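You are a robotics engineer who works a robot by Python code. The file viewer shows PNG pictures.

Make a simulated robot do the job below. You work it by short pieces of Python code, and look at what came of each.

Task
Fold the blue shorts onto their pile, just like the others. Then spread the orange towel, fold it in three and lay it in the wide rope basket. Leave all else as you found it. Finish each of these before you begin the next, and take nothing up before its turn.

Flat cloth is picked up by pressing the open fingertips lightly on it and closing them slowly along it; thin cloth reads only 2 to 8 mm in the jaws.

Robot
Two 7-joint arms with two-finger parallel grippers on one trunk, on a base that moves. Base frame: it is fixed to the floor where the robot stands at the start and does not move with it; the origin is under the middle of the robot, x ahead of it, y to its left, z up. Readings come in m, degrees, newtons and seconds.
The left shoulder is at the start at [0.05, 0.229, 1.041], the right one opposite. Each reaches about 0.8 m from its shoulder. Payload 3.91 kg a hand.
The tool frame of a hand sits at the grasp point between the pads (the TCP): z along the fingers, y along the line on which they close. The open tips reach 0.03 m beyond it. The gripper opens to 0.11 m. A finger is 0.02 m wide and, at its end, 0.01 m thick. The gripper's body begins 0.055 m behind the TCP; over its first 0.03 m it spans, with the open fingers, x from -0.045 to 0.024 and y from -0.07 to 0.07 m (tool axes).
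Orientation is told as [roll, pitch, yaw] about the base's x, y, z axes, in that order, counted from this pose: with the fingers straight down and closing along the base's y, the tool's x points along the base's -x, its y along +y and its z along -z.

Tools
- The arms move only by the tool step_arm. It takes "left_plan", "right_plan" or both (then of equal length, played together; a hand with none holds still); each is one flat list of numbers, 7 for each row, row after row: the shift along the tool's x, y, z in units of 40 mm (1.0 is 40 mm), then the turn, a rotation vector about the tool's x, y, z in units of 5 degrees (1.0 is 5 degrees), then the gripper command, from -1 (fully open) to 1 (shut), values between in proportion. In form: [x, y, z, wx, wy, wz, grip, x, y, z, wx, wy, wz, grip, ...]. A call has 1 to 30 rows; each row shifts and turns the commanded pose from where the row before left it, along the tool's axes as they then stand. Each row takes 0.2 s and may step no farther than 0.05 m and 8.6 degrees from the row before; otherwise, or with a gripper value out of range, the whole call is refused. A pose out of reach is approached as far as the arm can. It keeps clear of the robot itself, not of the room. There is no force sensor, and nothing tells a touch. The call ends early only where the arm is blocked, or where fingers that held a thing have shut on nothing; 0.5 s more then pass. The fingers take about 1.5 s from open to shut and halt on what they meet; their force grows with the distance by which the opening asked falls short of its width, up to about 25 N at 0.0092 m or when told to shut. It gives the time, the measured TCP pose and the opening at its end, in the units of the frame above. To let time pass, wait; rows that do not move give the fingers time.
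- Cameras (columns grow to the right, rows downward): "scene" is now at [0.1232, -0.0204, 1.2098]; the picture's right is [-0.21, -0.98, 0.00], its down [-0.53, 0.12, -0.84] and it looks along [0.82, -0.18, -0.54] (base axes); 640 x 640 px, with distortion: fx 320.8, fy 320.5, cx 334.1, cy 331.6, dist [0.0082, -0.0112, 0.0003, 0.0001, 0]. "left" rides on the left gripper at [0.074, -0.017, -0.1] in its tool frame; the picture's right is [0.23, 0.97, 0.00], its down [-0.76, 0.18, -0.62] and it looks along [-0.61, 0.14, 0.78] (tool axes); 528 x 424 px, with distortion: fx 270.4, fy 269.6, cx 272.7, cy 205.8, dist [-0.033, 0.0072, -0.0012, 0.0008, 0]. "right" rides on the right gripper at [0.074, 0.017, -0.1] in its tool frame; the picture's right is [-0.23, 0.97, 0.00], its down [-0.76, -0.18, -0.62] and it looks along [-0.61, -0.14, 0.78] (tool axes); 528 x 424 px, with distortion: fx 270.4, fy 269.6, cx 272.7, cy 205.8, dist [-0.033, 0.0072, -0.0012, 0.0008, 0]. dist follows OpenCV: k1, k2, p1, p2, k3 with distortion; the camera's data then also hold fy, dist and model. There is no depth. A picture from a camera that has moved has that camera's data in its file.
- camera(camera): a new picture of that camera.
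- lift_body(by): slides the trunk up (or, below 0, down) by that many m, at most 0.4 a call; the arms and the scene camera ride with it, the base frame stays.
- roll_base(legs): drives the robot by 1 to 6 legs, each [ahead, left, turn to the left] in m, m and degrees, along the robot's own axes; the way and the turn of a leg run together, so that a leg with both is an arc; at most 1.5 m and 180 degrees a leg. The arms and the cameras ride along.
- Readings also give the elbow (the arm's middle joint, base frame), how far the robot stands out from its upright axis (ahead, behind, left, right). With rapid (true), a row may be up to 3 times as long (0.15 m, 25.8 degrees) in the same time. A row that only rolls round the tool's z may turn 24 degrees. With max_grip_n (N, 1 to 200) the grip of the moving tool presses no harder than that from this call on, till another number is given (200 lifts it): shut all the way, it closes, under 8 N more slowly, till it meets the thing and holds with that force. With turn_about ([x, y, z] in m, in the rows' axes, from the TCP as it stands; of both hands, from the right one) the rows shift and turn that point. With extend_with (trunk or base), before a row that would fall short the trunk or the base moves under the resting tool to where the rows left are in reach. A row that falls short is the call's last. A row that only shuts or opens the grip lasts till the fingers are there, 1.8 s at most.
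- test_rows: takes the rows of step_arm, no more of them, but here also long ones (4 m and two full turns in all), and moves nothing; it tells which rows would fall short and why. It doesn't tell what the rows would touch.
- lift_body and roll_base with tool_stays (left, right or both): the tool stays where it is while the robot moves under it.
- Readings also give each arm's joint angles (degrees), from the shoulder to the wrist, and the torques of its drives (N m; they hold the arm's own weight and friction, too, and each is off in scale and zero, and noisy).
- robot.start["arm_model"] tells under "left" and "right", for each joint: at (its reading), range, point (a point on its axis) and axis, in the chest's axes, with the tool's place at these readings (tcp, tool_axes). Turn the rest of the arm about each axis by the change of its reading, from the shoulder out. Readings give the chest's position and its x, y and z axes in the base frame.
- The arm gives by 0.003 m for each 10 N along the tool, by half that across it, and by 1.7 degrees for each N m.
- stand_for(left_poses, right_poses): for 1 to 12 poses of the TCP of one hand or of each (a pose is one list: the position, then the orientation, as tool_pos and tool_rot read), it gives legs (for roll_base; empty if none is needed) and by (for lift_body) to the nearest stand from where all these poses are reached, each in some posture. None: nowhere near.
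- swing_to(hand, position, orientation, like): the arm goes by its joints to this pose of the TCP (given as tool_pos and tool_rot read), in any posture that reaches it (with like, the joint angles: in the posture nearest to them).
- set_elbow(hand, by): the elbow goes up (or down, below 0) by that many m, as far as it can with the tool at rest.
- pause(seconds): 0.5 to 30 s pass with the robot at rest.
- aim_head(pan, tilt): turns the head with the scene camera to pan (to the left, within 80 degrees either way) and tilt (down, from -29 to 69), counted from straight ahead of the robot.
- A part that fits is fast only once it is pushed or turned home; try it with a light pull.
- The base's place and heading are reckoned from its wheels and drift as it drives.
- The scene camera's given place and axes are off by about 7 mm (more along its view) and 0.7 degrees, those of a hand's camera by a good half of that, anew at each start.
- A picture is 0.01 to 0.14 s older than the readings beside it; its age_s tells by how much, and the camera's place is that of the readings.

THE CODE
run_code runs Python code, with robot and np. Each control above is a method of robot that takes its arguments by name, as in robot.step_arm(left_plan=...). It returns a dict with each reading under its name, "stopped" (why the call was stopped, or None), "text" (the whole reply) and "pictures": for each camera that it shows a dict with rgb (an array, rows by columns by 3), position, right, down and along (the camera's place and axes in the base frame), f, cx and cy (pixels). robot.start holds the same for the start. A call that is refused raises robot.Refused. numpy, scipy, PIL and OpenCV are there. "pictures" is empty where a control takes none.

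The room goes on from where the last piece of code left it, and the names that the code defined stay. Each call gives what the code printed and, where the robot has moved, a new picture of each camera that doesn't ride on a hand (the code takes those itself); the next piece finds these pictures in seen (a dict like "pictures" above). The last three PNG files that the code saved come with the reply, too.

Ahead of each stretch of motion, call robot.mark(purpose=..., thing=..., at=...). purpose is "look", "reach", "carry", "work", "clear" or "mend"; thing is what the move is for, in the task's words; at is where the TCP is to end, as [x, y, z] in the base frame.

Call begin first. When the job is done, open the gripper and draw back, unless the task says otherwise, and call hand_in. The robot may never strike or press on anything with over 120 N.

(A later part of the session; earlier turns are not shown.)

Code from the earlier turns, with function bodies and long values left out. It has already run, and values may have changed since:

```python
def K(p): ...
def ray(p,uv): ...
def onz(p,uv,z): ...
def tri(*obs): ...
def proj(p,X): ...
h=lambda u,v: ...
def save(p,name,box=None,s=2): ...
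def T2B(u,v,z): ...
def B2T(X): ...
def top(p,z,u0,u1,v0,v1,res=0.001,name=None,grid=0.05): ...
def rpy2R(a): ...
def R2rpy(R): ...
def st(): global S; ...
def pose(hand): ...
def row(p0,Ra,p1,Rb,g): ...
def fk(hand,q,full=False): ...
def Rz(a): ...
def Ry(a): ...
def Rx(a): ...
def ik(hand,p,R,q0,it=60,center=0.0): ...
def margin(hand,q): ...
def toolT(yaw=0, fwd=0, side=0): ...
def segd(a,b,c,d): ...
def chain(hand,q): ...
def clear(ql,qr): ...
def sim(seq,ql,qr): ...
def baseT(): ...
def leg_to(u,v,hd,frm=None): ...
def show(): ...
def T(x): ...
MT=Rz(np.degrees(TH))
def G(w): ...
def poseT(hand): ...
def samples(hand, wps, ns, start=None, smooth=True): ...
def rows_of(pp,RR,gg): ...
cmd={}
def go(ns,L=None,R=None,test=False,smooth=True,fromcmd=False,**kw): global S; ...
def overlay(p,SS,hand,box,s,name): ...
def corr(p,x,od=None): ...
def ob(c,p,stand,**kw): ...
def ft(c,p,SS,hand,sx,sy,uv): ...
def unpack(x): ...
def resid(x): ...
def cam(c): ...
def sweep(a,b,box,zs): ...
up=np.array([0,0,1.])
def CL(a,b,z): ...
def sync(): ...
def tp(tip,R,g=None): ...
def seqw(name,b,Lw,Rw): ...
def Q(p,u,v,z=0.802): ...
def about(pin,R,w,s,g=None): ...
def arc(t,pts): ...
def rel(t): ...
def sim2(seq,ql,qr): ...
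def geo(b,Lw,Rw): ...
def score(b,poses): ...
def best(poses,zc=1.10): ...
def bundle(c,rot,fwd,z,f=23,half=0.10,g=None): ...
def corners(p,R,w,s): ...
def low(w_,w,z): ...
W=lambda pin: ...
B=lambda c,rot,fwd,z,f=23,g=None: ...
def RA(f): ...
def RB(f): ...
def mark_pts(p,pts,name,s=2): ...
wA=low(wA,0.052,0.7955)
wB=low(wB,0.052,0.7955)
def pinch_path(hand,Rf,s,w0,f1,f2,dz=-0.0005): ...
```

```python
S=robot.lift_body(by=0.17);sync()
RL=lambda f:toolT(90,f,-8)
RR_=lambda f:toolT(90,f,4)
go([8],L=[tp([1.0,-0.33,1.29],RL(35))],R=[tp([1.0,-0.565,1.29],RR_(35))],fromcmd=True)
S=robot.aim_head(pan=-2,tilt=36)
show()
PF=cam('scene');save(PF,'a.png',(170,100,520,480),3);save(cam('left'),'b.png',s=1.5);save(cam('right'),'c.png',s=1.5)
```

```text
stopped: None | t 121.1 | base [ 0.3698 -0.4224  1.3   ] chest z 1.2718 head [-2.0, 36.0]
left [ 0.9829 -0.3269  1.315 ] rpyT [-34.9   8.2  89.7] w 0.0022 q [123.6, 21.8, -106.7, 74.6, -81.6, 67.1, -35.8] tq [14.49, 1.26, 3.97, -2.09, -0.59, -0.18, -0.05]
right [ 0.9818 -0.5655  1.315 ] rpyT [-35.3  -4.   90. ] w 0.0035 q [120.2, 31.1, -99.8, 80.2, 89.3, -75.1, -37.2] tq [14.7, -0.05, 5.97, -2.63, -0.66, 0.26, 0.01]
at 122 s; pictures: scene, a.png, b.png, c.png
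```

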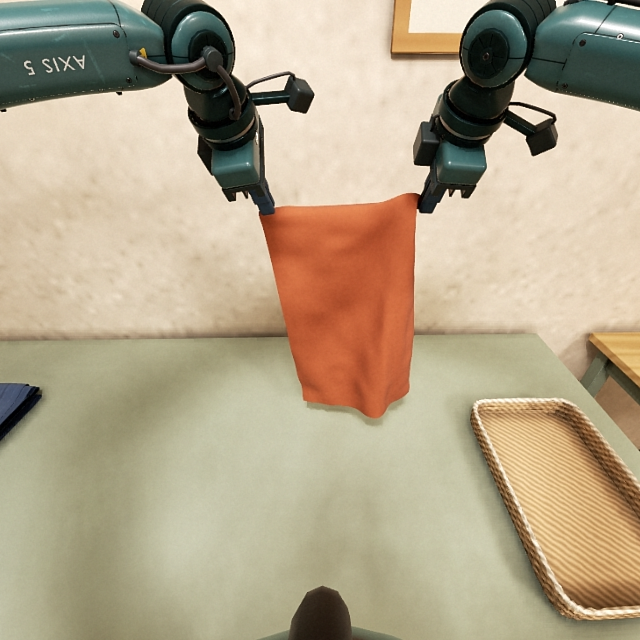

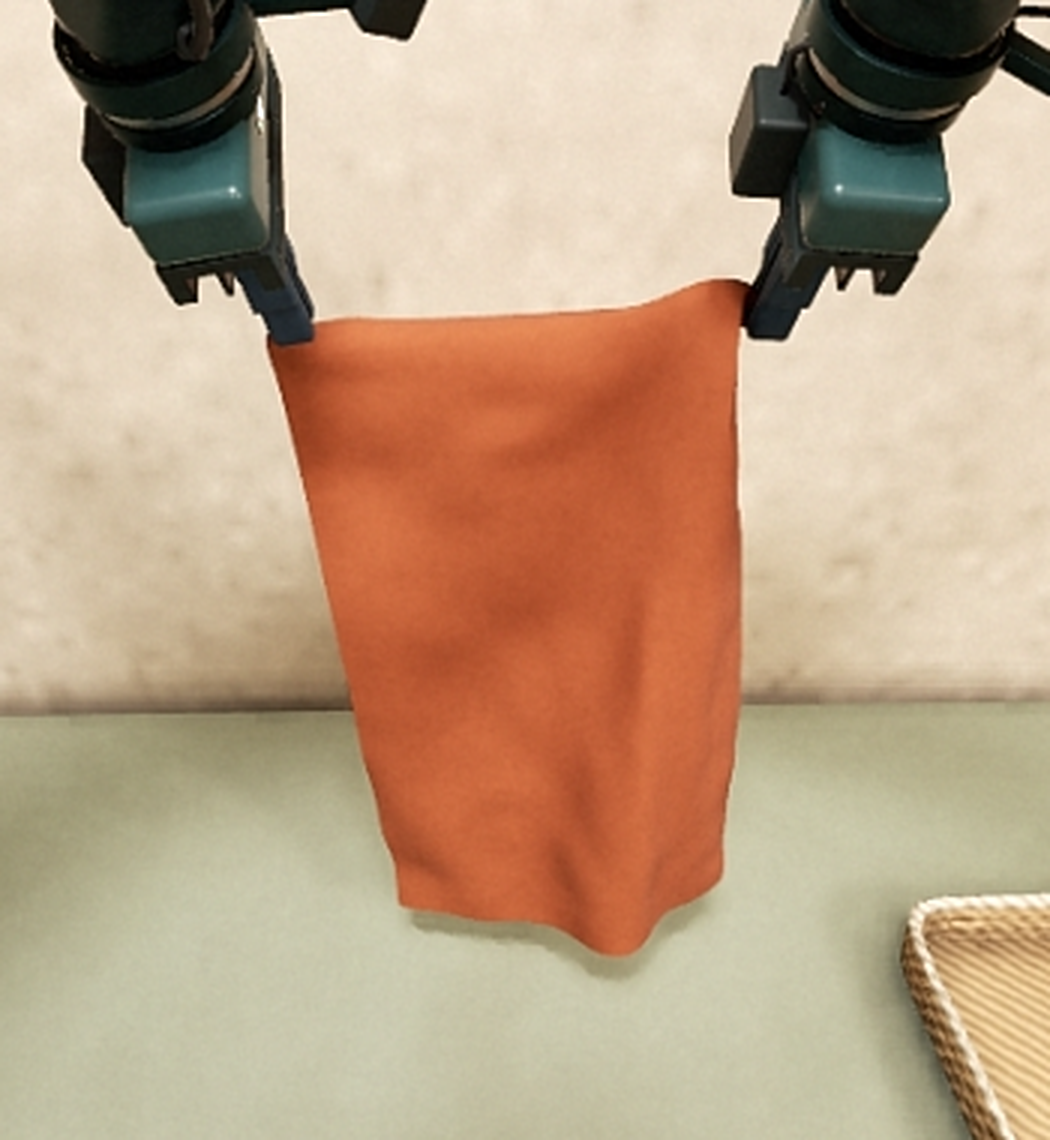

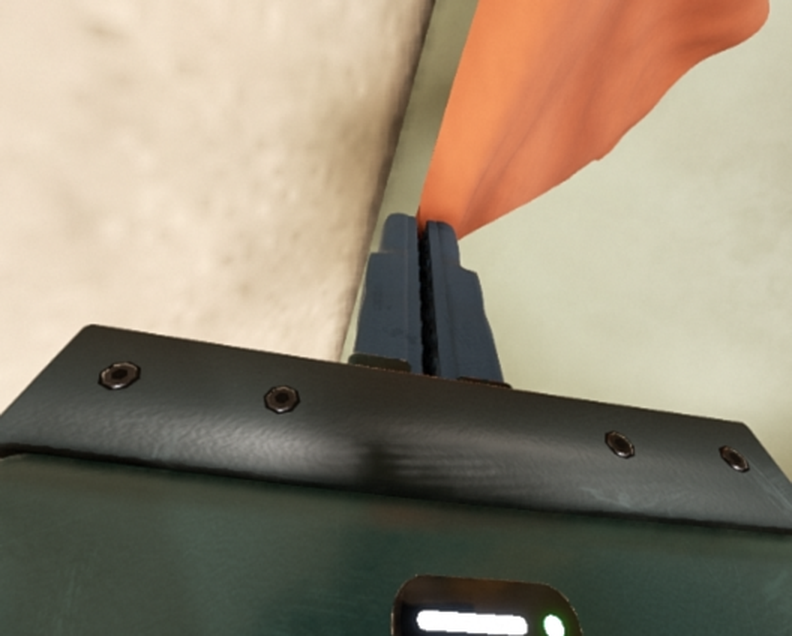

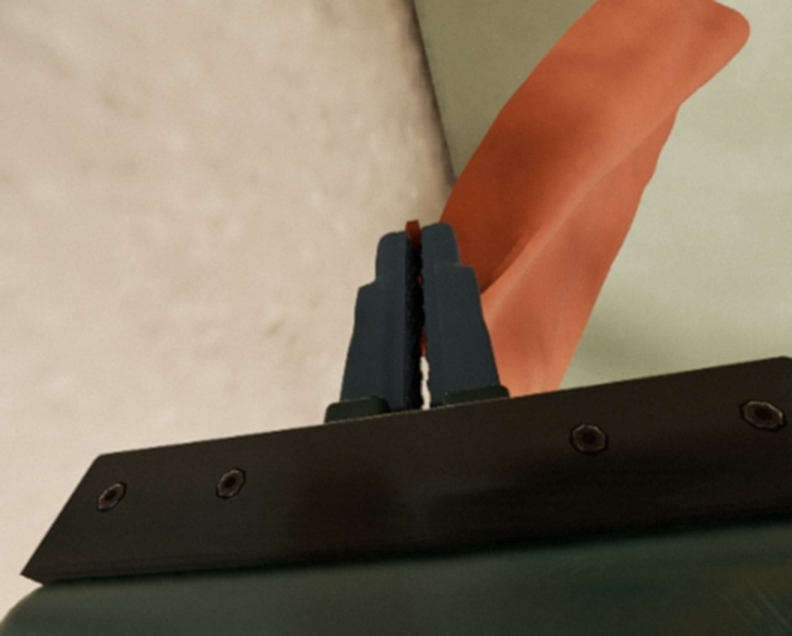

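```python
def onu(p,uv,u):
    o,d=ray(p,uv);o=B2T(o);d=B2T(d);return o+d*(u-o[0])/d[0]
f3=lambda x,y:(170+x/3-.33,100+y/3-.33)
pl=cam('left')
for n,xy in dict(BL=(400,905),BR=(722,880),mid=(620,955),TL=(268,343),TR=(738,300)).items(): print(n,onu(PF,f3(*xy),1.0))
print(T(tri((PF,f3(400,905)),(pl,(600/1.5,160/1.5)))),T(tri((PF,f3(620,955)),(pl,(768/1.5,10/1.5)))))
def pair(u,z,f,vc=-0.447,half=0.116,g=None,sl=-6,sr=4): return tp([u,vc+half,z],toolT(90,f,sl),g),tp([u,vc-half,z],toolT(90,f,sr),g)
ws=[pair(1.12,1.285,45),pair(1.05,1.22,45),pair(0.86,1.03,35)]
go([6,5,9],L=[w[0] for w in ws],R=[w[1] for w in ws],fromcmd=True,test=True)
ql=np.array(S['left_joint angles']);qr=np.array(S['right_joint angles'])
for zc in (1.27,1.15):
  for ub in (0.25,0.2):
    b=(ub,-0.43,1,zc);sim([('mid',b,pair(0.76,1.0,35)[0][:2],pair(0.76,1.0,35)[1][:2]),('end',b,pair(0.60,0.815,35)[0][:2],pair(0.60,0.815,35)[1][:2])],ql,qr)
```

```text
BL [ 1.     -0.3543  0.8562]
BR [ 1.     -0.5997  0.8809]
mid [ 1.     -0.5287  0.7937]
TL [ 1.     -0.3141  1.2813]
TR [ 1.     -0.5509  1.3004]
(array([ 1.0103, -0.3545,  0.8446]), [0.0017, 0.0017]) (array([ 0.9353, -0.5189,  0.8768]), [0.0037, 0.0037])
left max step 0.035110425522162245 1.6995901525666766
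right max step 0.03510910624267661 1.6666666666666745
TEST: every row is in reach
mid L e=0.000 q=[  96   33 -114  114 -132   62    8] m=30 R e=0.000 q=[  89   43 -106  117   45  -67    0] m=27 clear=0.237
end L e=0.059 q=[  72   24 -135  119 -164   73   42] m=0 R e=0.000 q=[  47   44 -107  121   -1  -74   15] m=23 clear=0.252
mid L e=0.000 q=[  95   30 -113  102 -128   57    0] m=34 R e=0.000 q=[  88   40 -104  106   49  -63   -8] m=38 clear=0.237
end L e=0.042 q=[  65   31 -120  112 -164   67   26] m=0 R e=0.000 q=[  50   43 -104  115    6  -68   11] m=29 clear=0.243
mid L e=0.000 q=[ 111   35 -108  116 -112   67   -1] m=28 R e=0.000 q=[ 105   45 -101  120   65  -73   -7] m=24 clear=0.236
end L e=0.000 q=[  74   36 -115  137 -160   85   25] m=4 R e=0.000 q=[  67   47 -110  140   16  -85   17] m=4 clear=0.236
mid L e=0.000 q=[ 108   32 -107  105 -110   64   -9] m=39 R e=0.000 q=[ 102   41 -100  108   66  -70  -15] m=36 clear=0.236
end L e=0.000 q=[  78   36 -113  129 -154   76   20] m=10 R e=0.000 q=[  70   47 -106  133   23  -78   11] m=11 clear=0.236
at 124 s; pictures: scene
```

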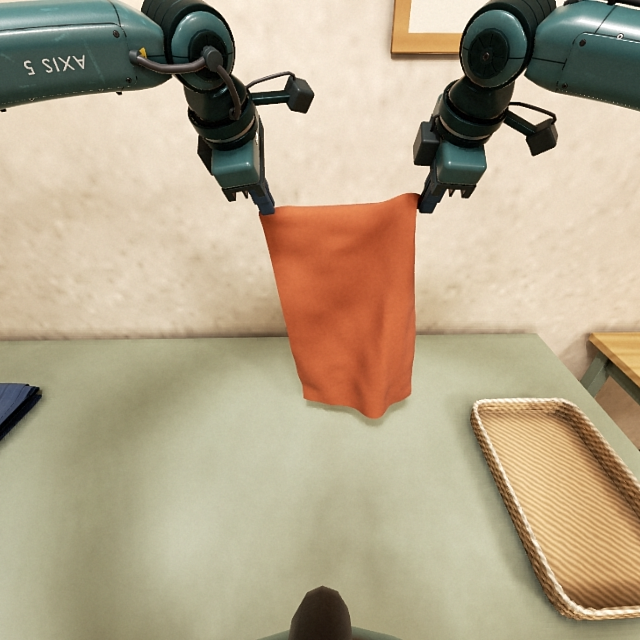

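```python
robot.mark(purpose='work',thing='orange towel',at=list(T2B(0.59,-0.56,0.845)))
ws=[pair(1.10,1.292,48),pair(1.15,1.275,55),pair(1.11,1.225,50),pair(0.93,1.04,35)]
go([5,4,4,10],L=[w[0] for w in ws],R=[w[1] for w in ws],fromcmd=True)
show()
PF=cam('scene');save(PF,'a.png',(170,150,520,500),3);save(cam('right'),'c.png',s=1.5)
```

```text
stopped: None | t 129.2 | base [ 0.3698 -0.4224  1.3   ] chest z 1.2724 head [-2.0, 36.0]
left [ 0.9126 -0.3283  1.0652] rpyT [-34.9   6.2  89.9] w 0.0022 q [110.2, 25.2, -125.1, 104.1, -117.8, 49.5, 4.4] tq [13.56, 0.1, 3.81, -0.97, -0.33, 0.11, -0.05]
right [ 0.9125 -0.5644  1.0645] rpyT [-35.3  -4.   89.7] w 0.0035 q [100.7, 39.9, -113.2, 109.1, 55.8, -59.9, -4.4] tq [13.77, -0.61, 6.57, -1.03, -0.42, -0.05, -0.05]
at 130 s; pictures: scene, a.png, c.png
```

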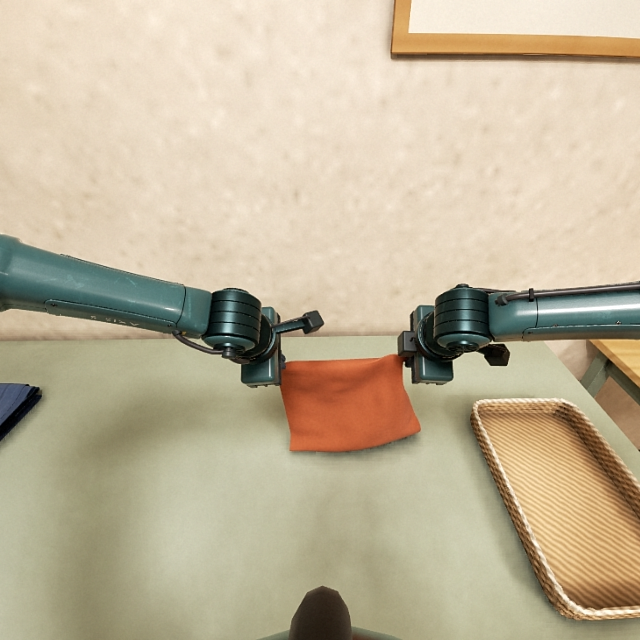

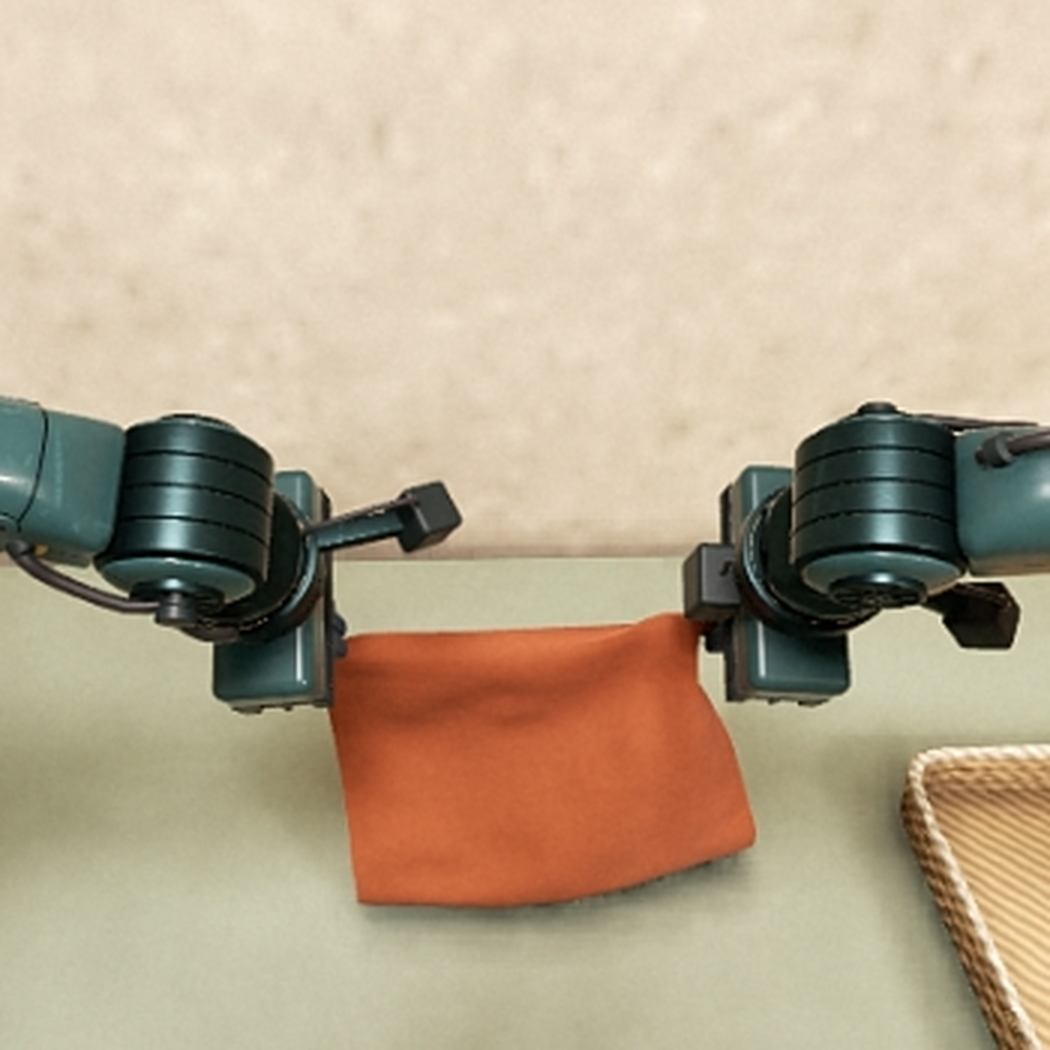

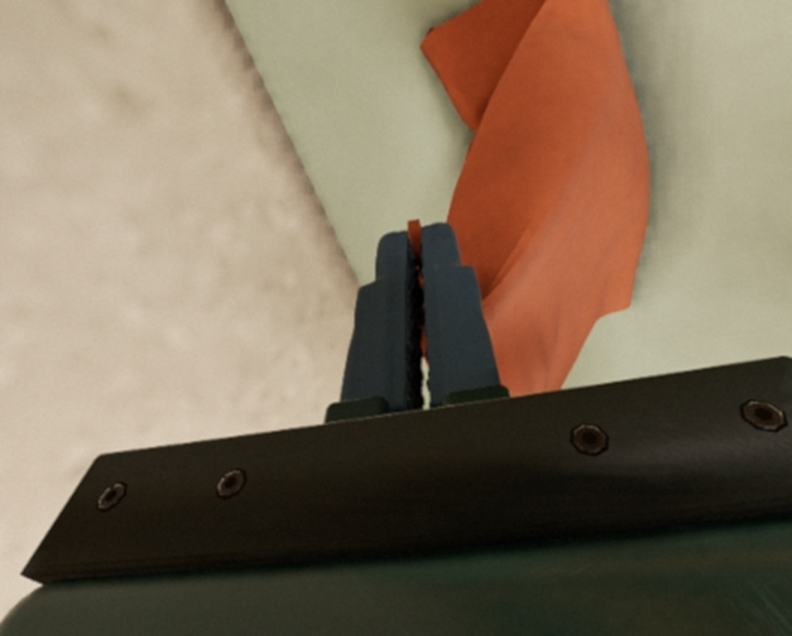

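```python
b=baseT()
S=robot.roll_base(legs=[leg_to(0.25,b[1]-0.005,b[2])])
S=robot.lift_body(by=-0.13,tool_stays='both');sync()
show()
vc=(poseT('left')[0][1]+poseT('right')[0][1])/2
ws=[pair(0.69,0.92,28,vc),pair(0.62,0.845,22,vc),pair(0.592,0.812,20,vc)]
go([7,5,4],L=[w[0] for w in ws],R=[w[1] for w in ws],fromcmd=True)
S=robot.aim_head(pan=-2,tilt=42)
show()
PG=cam('scene');top(PG,0.802,0.5,1.15,-0.8,-0.15,0.0006,'a.png');save(cam('left'),'b.png',s=1.5);save(cam('right'),'c.png',s=1.5)
```

```text
stopped: None | t 135.8 | base [ 0.2558 -0.4259  1.1   ] chest z 1.1429 head [-2.0, 36.0]
left [ 0.7964 -0.3354  1.067 ] rpyT [-34.9   6.1  89.7] w 0.0022 q [123.5, 28.0, -117.4, 103.0, -96.7, 57.3, -11.2] tq [12.57, 0.42, 4.12, -2.19, -0.59, -0.11, -0.03]
right [ 0.7966 -0.5709  1.0656] rpyT [-35.4  -3.9  89.4] w 0.0035 q [114.4, 41.1, -105.9, 108.0, 74.9, -68.8, -15.8] tq [12.17, -1.05, 6.24, -1.83, -0.61, 0.2, 0.05]
stopped: None | t 140.6 | base [ 0.2558 -0.4259  1.1   ] chest z 1.1413 head [-2.0, 42.0]
left [ 0.5817 -0.3351  0.8394] rpyT [-19.9   6.3  90.1] w 0.0022 q [98.0, 28.0, -127.9, 134.3, -133.6, 63.6, 30.3] tq [10.45, 1.27, 2.93, 1.97, -0.18, 0.29, -0.02]
right [ 0.5811 -0.5704  0.8393] rpyT [-19.9  -4.3  89.9] w 0.0035 q [89.5, 45.1, -121.7, 139.0, 42.8, -70.6, 18.0] tq [9.17, 0.28, 4.44, 2.1, -0.16, -0.19, -0.02]
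at 141 s; pictures: scene, a.png, b.png, c.png
```

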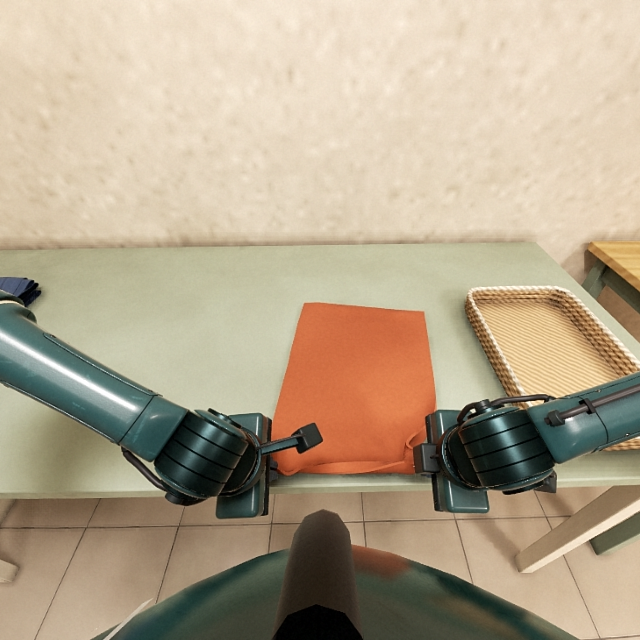

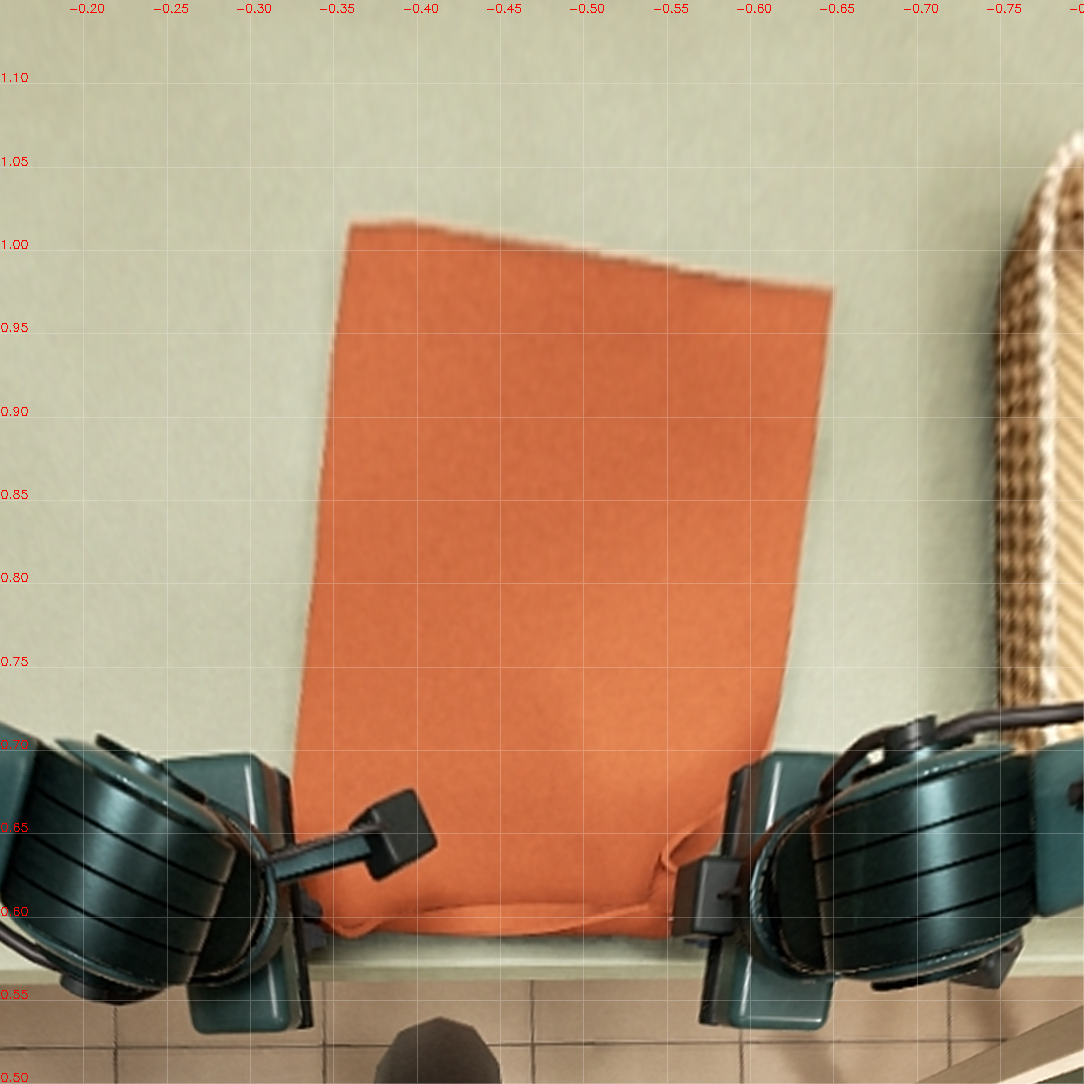

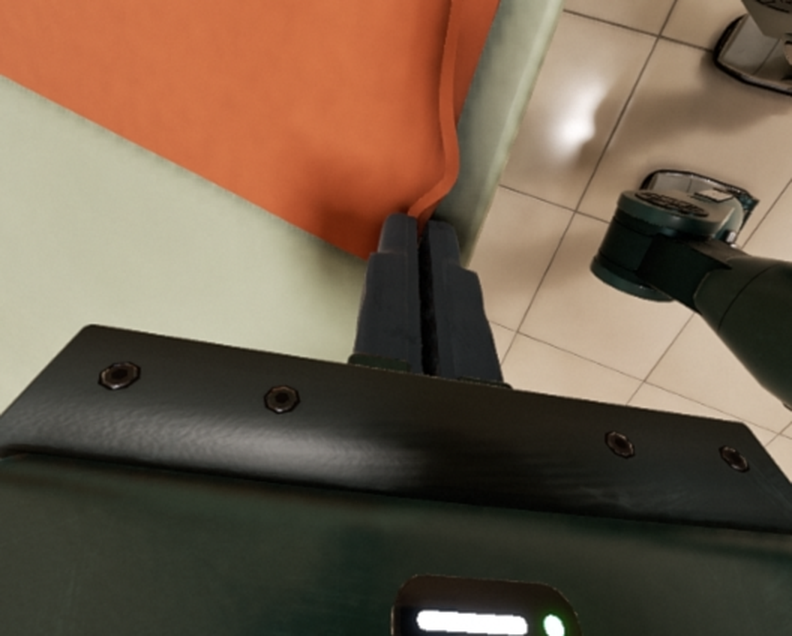

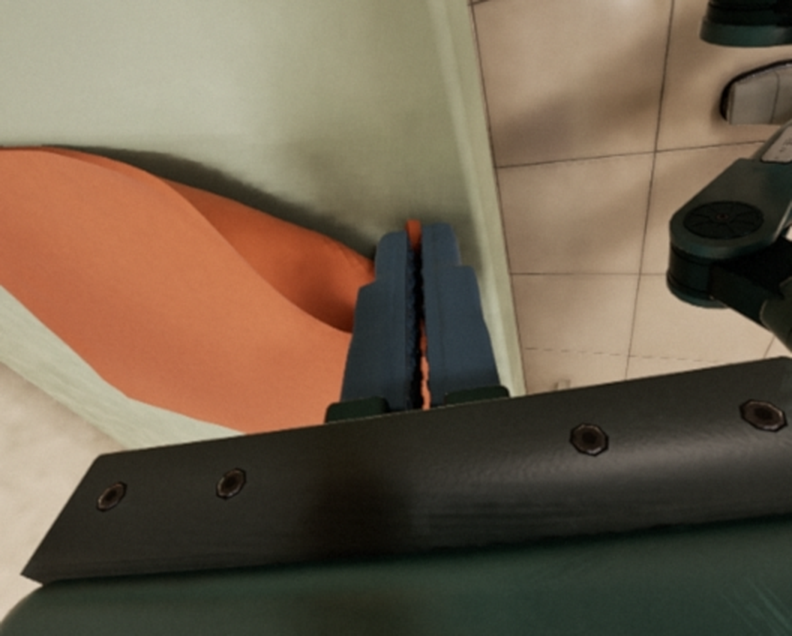

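```python
go([5],L=[tp([0.588,-0.330,0.808],toolT(86,20,-8))],R=[tp([0.562,-0.591,0.807],toolT(84,10,8))],fromcmd=True)
show()
PG=cam('scene');top(PG,0.802,0.5,1.15,-0.8,-0.15,0.0006,'a.png');save(cam('left'),'b.png',s=1.5);save(cam('right'),'c.png',s=1.5)
```

```text
stopped: None | t 141.9 | base [ 0.2558 -0.4259  1.1   ] chest z 1.1403 head [-2.0, 42.0]
left [ 0.5767 -0.3318  0.837 ] rpyT [-20.6   8.1  85.2] w 0.0022 q [95.3, 32.8, -127.0, 136.0, -137.6, 62.2, 24.2] tq [9.79, 5.67, -0.54, -0.33, 1.33, 3.28, -0.02]
right [ 0.556  -0.5893  0.8367] rpyT [ -9.2 -10.   84.7] w 0.0035 q [91.5, 54.4, -123.1, 140.0, 53.3, -61.0, 12.1] tq [7.57, 3.99, 1.3, 0.12, 0.47, -2.76, 0.0]
at 142 s; pictures: scene, a.png, b.png, c.png
```

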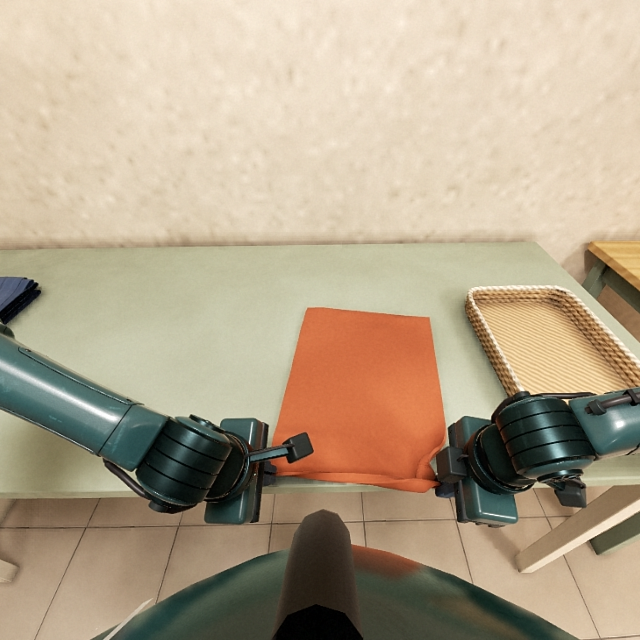

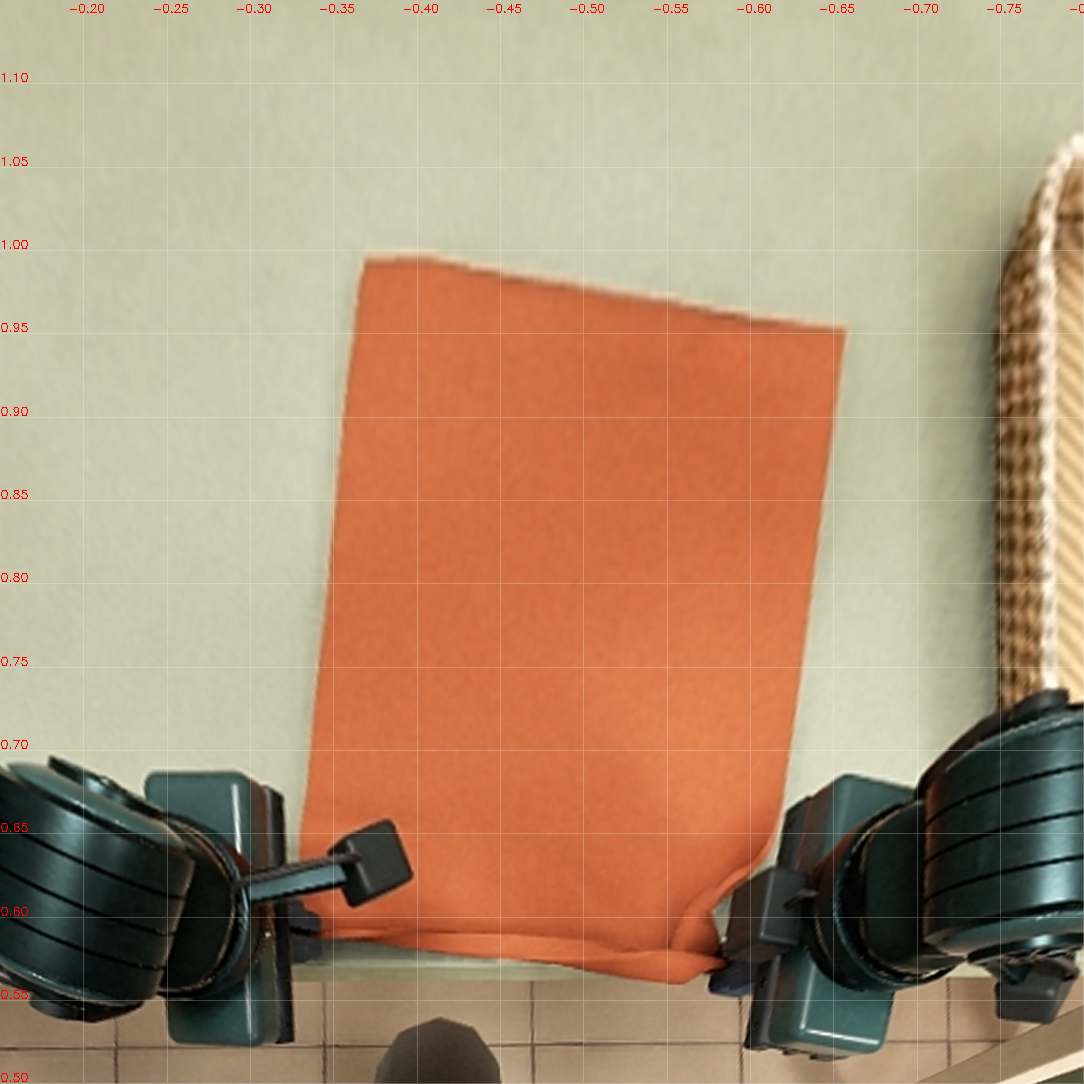

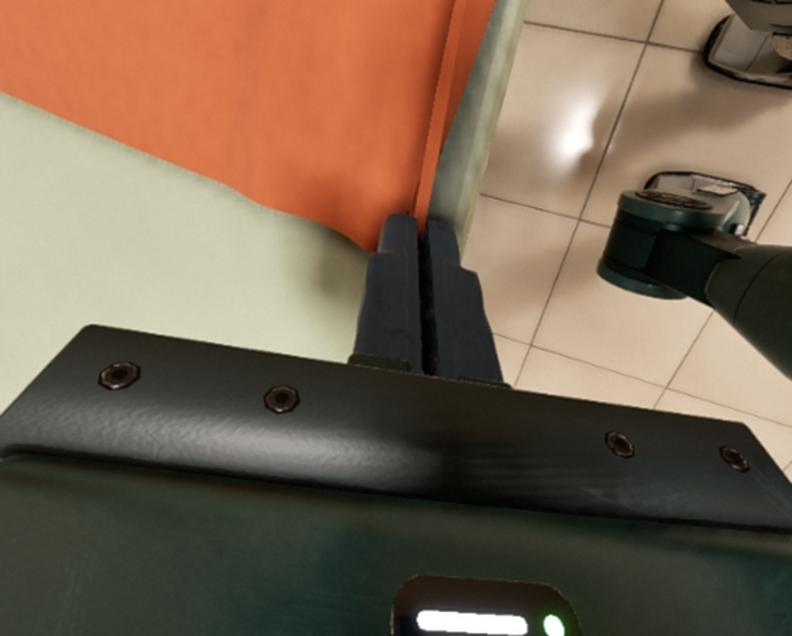

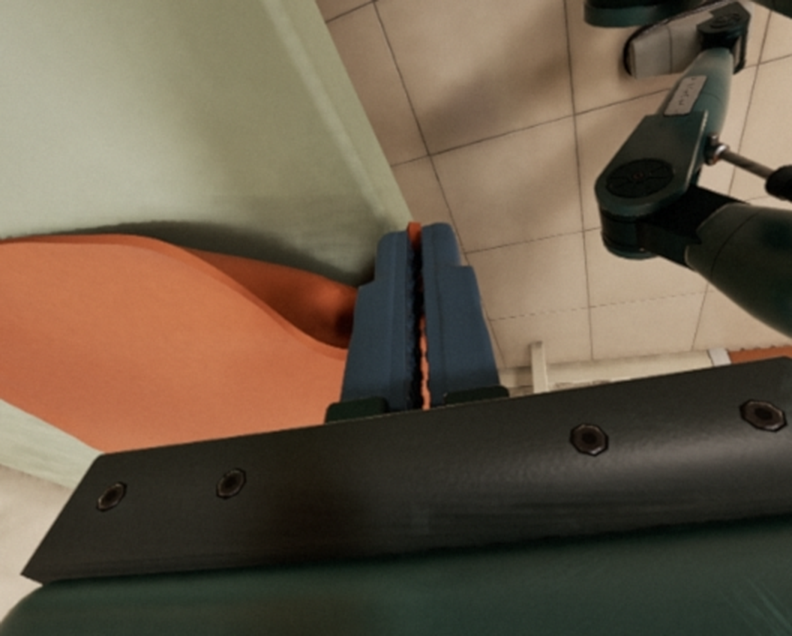

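```python
robot.mark(purpose='clear',thing='orange towel',at=list(T2B(0.66,-0.62,0.95)))
go([1,3,3,5],L=[tp([0.588,-0.334,0.808],toolT(86,20,-8)),tp([0.582,-0.328,0.812],toolT(86,18,-8),G(0.035)),tp([0.582,-0.305,0.85],toolT(86,14,-6),G(0.045)),tp([0.70,-0.32,0.94],toolT(84,8,-6),G(0.052))],
 R=[tp([0.562,-0.586,0.807],toolT(84,10,8)),tp([0.558,-0.594,0.81],toolT(84,8,6),G(0.035)),tp([0.558,-0.62,0.85],toolT(84,6,4),G(0.045)),tp([0.67,-0.63,0.94],toolT(84,4,4),G(0.052))],fromcmd=True)
show()
PG=cam('scene');top(PG,0.802,0.5,1.15,-0.8,-0.15,0.0006,'a.png');save(cam('left'),'b.png',s=1.5);save(cam('right'),'c.png',s=1.5)
```

```text
stopped: None | t 145.3 | base [ 0.2558 -0.4259  1.1   ] chest z 1.1424 head [-2.0, 42.0]
left [ 0.6962 -0.3175  0.9685] rpyT [-8.4  5.4 84. ] w 0.0509 q [114.0, 34.1, -116.4, 110.4, -80.6, 63.5, -25.2] tq [13.13, 0.55, 4.89, -0.35, -0.16, -0.1, 0.03]
right [ 0.6674 -0.6314  0.9692] rpyT [-3.6 -4.7 84.2] w 0.0509 q [111.1, 55.1, -111.9, 119.1, 96.8, -74.8, -21.6] tq [10.17, -2.21, 5.93, -0.94, -0.12, 0.12, 0.02]
at 145 s; pictures: scene, a.png, b.png, c.png
```

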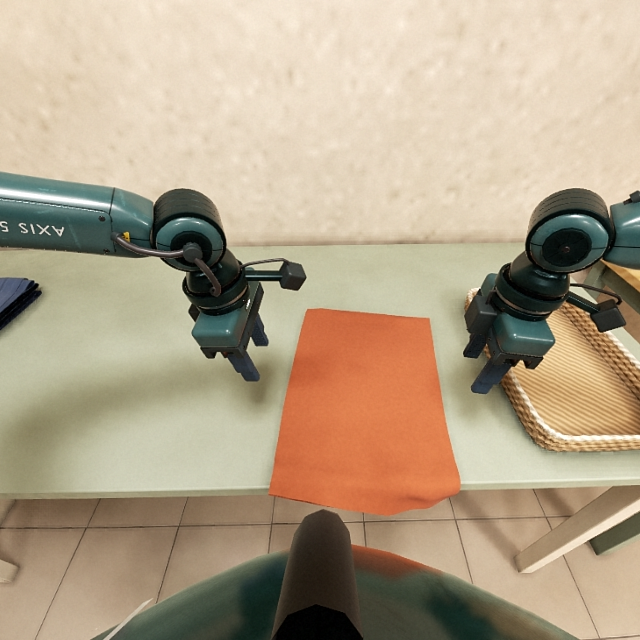

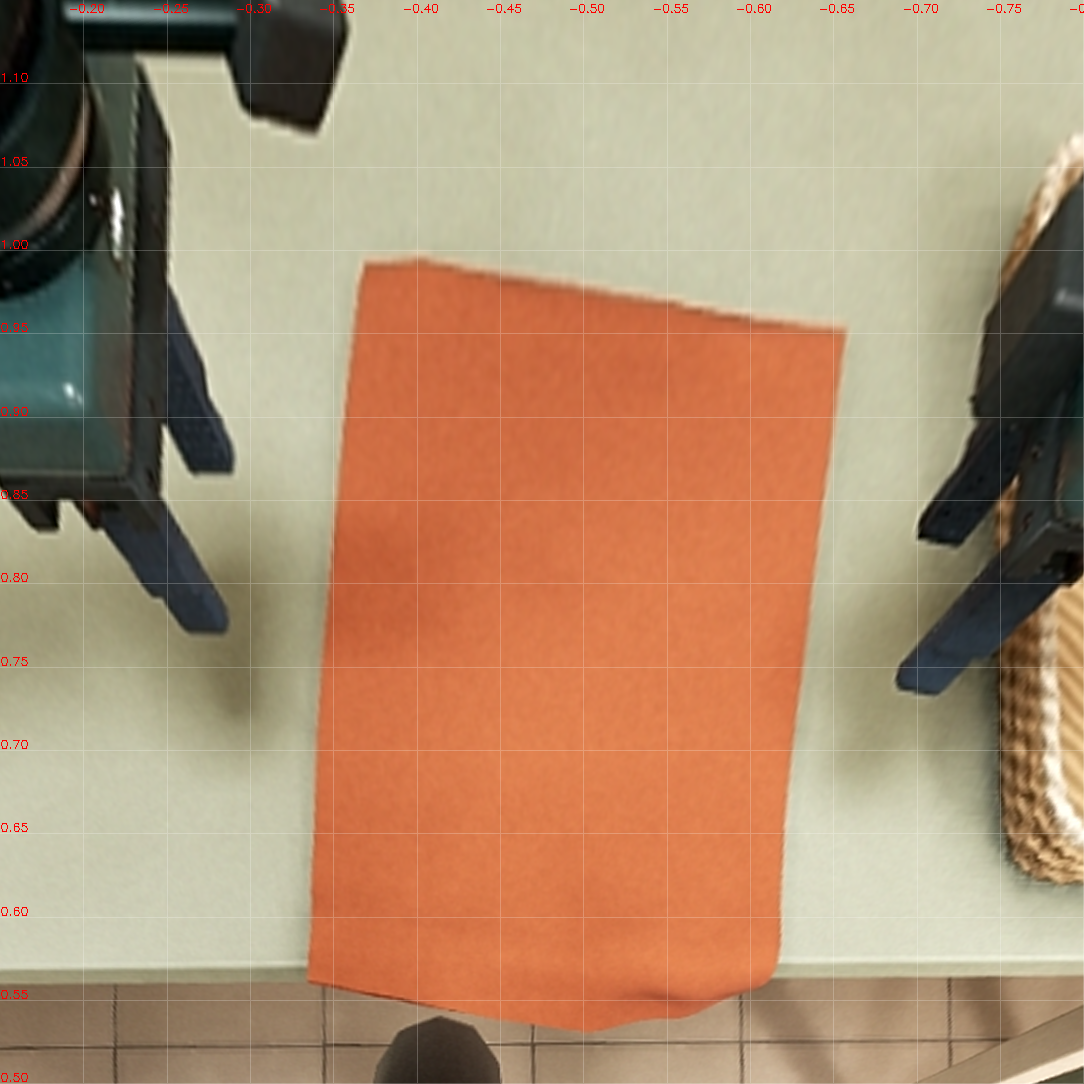

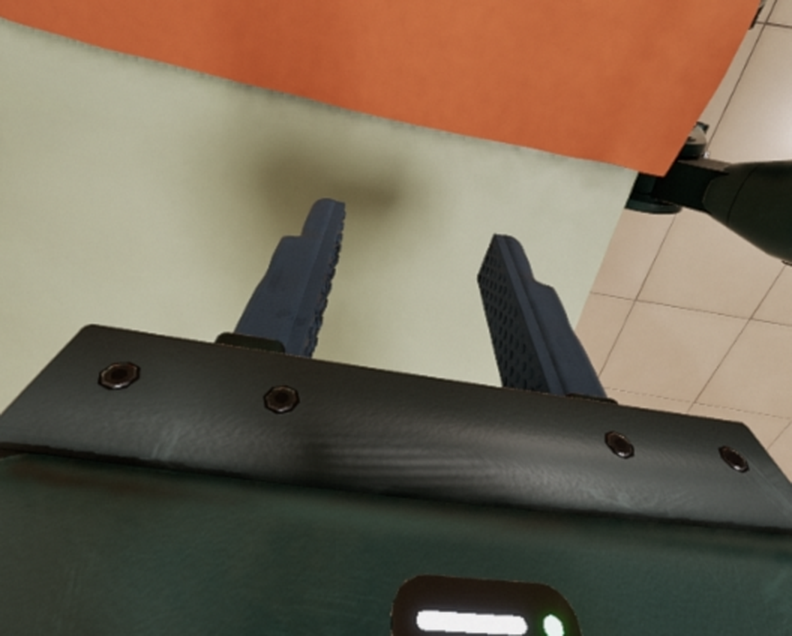

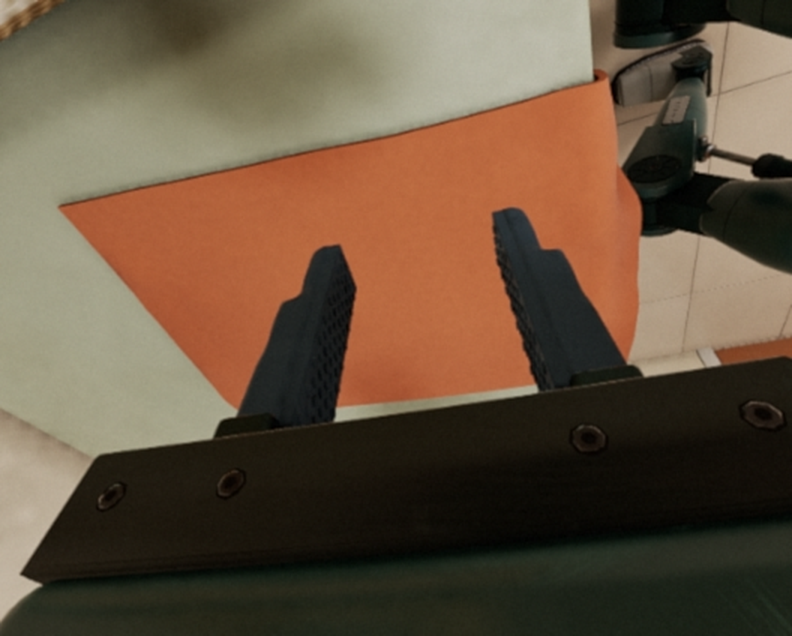

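```python
robot.mark(purpose='reach',thing='orange towel',at=list(T2B(0.90,-0.615,0.83)))
S=robot.lift_body(by=-0.05)
S=robot.roll_base(legs=[leg_to(0.385,-0.50,-5)]);sync()
go([8],L=[tp([0.935,-0.40,0.85],toolT(83,0,-8),G(0.035))],R=[tp([0.902,-0.615,0.85],toolT(83,0,8),G(0.035))],fromcmd=True)
show()
PH=cam('scene');top(PH,0.802,0.5,1.15,-0.8,-0.15,0.0006,'a.png');pl=cam('left');pr=cam('right')
mark_pts(pl,[[0.935,-0.40,0.802]],'b.png');mark_pts(pr,[[0.902,-0.615,0.802]],'c.png')
```

```text
stopped: None | t 151.0 | base [ 0.3804 -0.5031 -4.3   ] chest z 1.0918 head [-2.0, 42.0]
left [ 0.9352 -0.396   0.8798] rpyT [-0.9  7.7 82.8] w 0.0339 q [102.0, 30.0, -113.8, 79.1, -70.6, 69.1, -49.1] tq [15.79, 0.91, 4.55, -0.63, 0.06, -0.08, -0.03]
right [ 0.9011 -0.6188  0.8808] rpyT [ 0.8 -8.  82.9] w 0.0368 q [97.8, 22.2, -106.5, 78.6, 105.2, -72.1, -34.7] tq [15.77, 0.61, 6.26, -0.9, 0.12, 0.02, 0.01]
at 151 s; pictures: scene, a.png, b.png, c.png
```

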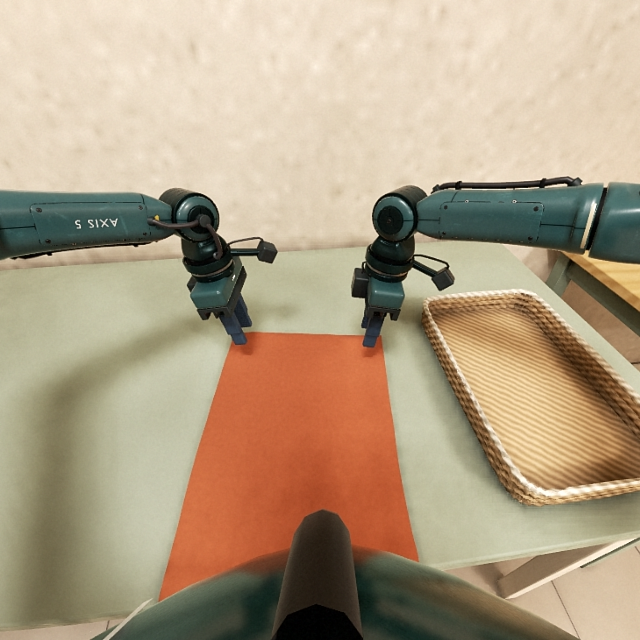

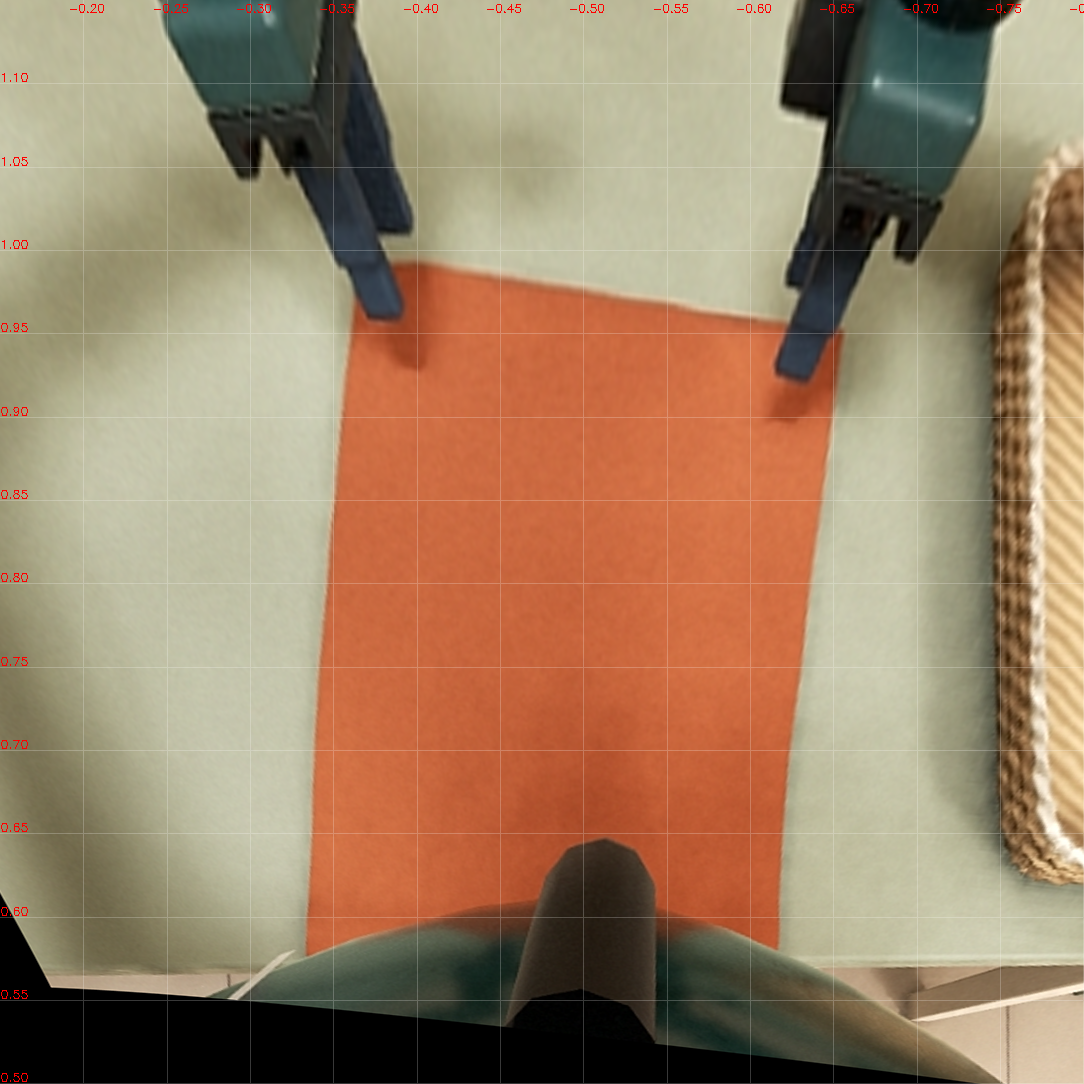

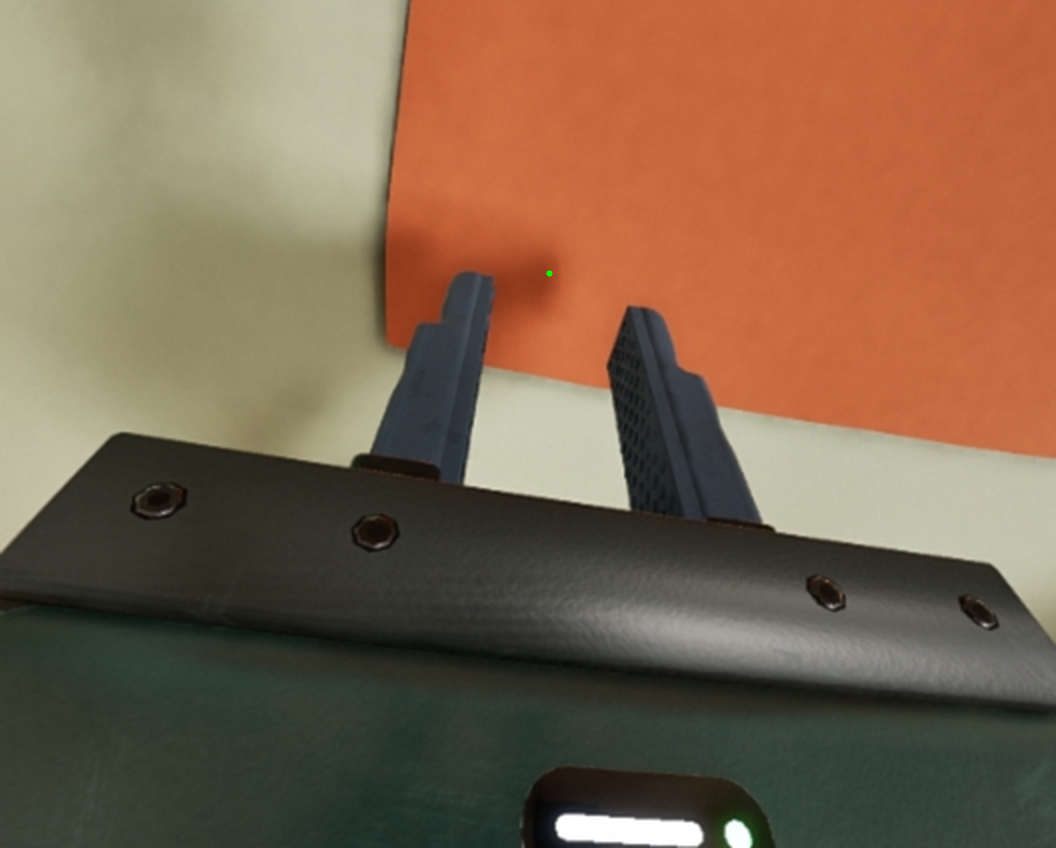

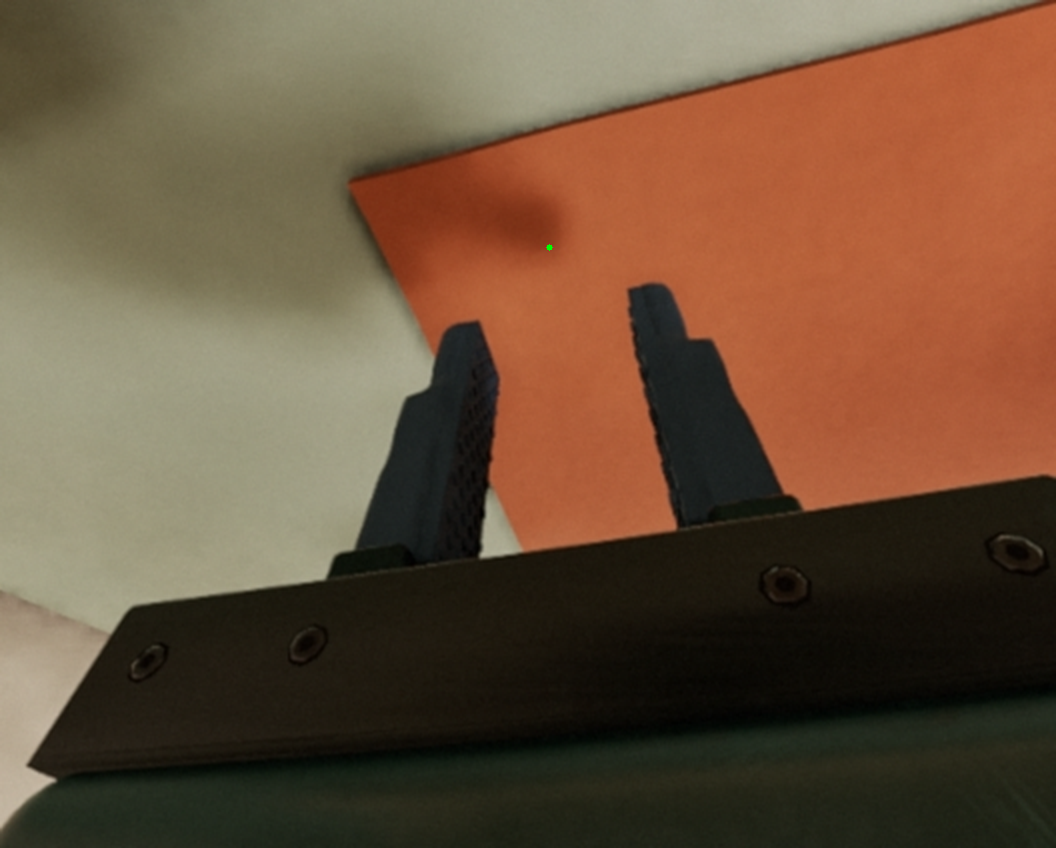

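```python
Rl=toolT(83,0,-8);Rr=toolT(83,0,8)
print(go([8],L=[tp([1.035,-0.402,0.80],toolT(84.5,-1,-8))],R=[tp([1.004,-0.63,0.80],toolT(84.5,-1,8))],fromcmd=True,test=True))
a=low(tp([0.935,-0.40,0.8],Rl),0.035,0.7972);b_=low(tp([0.902,-0.615,0.8],Rr),0.035,0.7972)
go([5],L=[a],R=[b_],fromcmd=True);show()
robot.mark(purpose='work',thing='orange towel',at=list(MT@(b_[0]+np.array([0.062,0,0]))))
go([8],L=[(a[0]+np.array([0.055,-0.001,0]),Rz(1.8)@Rl,None)],R=[(b_[0]+np.array([0.062,0,0]),Rz(1.8)@Rr,None)],fromcmd=True);show()
PH=cam('scene');top(PH,0.802,0.5,1.15,-0.8,-0.15,0.0006,'a.png');
```

```text
left max step 0.01403647235709795 0.2253449745422207
right max step 0.014381257478768844 0.22534497454221855
TEST: every row is in reach
False
stopped: None | t 152.8 | base [ 0.3804 -0.5031 -4.4   ] chest z 1.0922 head [-2.0, 42.0]
left [ 0.9354 -0.396   0.8318] rpyT [-1.1  7.7 82.8] w 0.0339 q [97.6, 28.7, -116.5, 77.4, -72.2, 63.6, -49.7] tq [13.27, 0.37, 3.41, -0.04, 0.25, 0.12, -0.01]
right [ 0.9015 -0.6193  0.8315] rpyT [ 0.8 -8.  82.9] w 0.0346 q [93.2, 21.1, -108.9, 76.7, 102.7, -67.4, -35.4] tq [13.94, 0.28, 4.72, -0.46, 0.0, 0.32, 0.02]
stopped: None | t 154.9 | base [ 0.3804 -0.5031 -4.3   ] chest z 1.0922 head [-2.0, 42.0]
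left [ 0.9896 -0.3972  0.8319] rpyT [-1.1  8.  84.7] w 0.0339 q [93.3, 21.3, -113.3, 57.8, -68.6, 68.1, -59.1] tq [15.06, 0.66, 3.41, -1.06, -0.17, -0.13, -0.11]
right [ 0.9625 -0.6187  0.8315] rpyT [ 0.7 -8.  84.6] w 0.0346 q [89.9, 11.3, -106.9, 53.1, 107.1, -71.9, -50.5] tq [15.13, 0.67, 4.06, -1.0, -0.21, 0.25, 0.01]
at 155 s; pictures: scene, a.png
```

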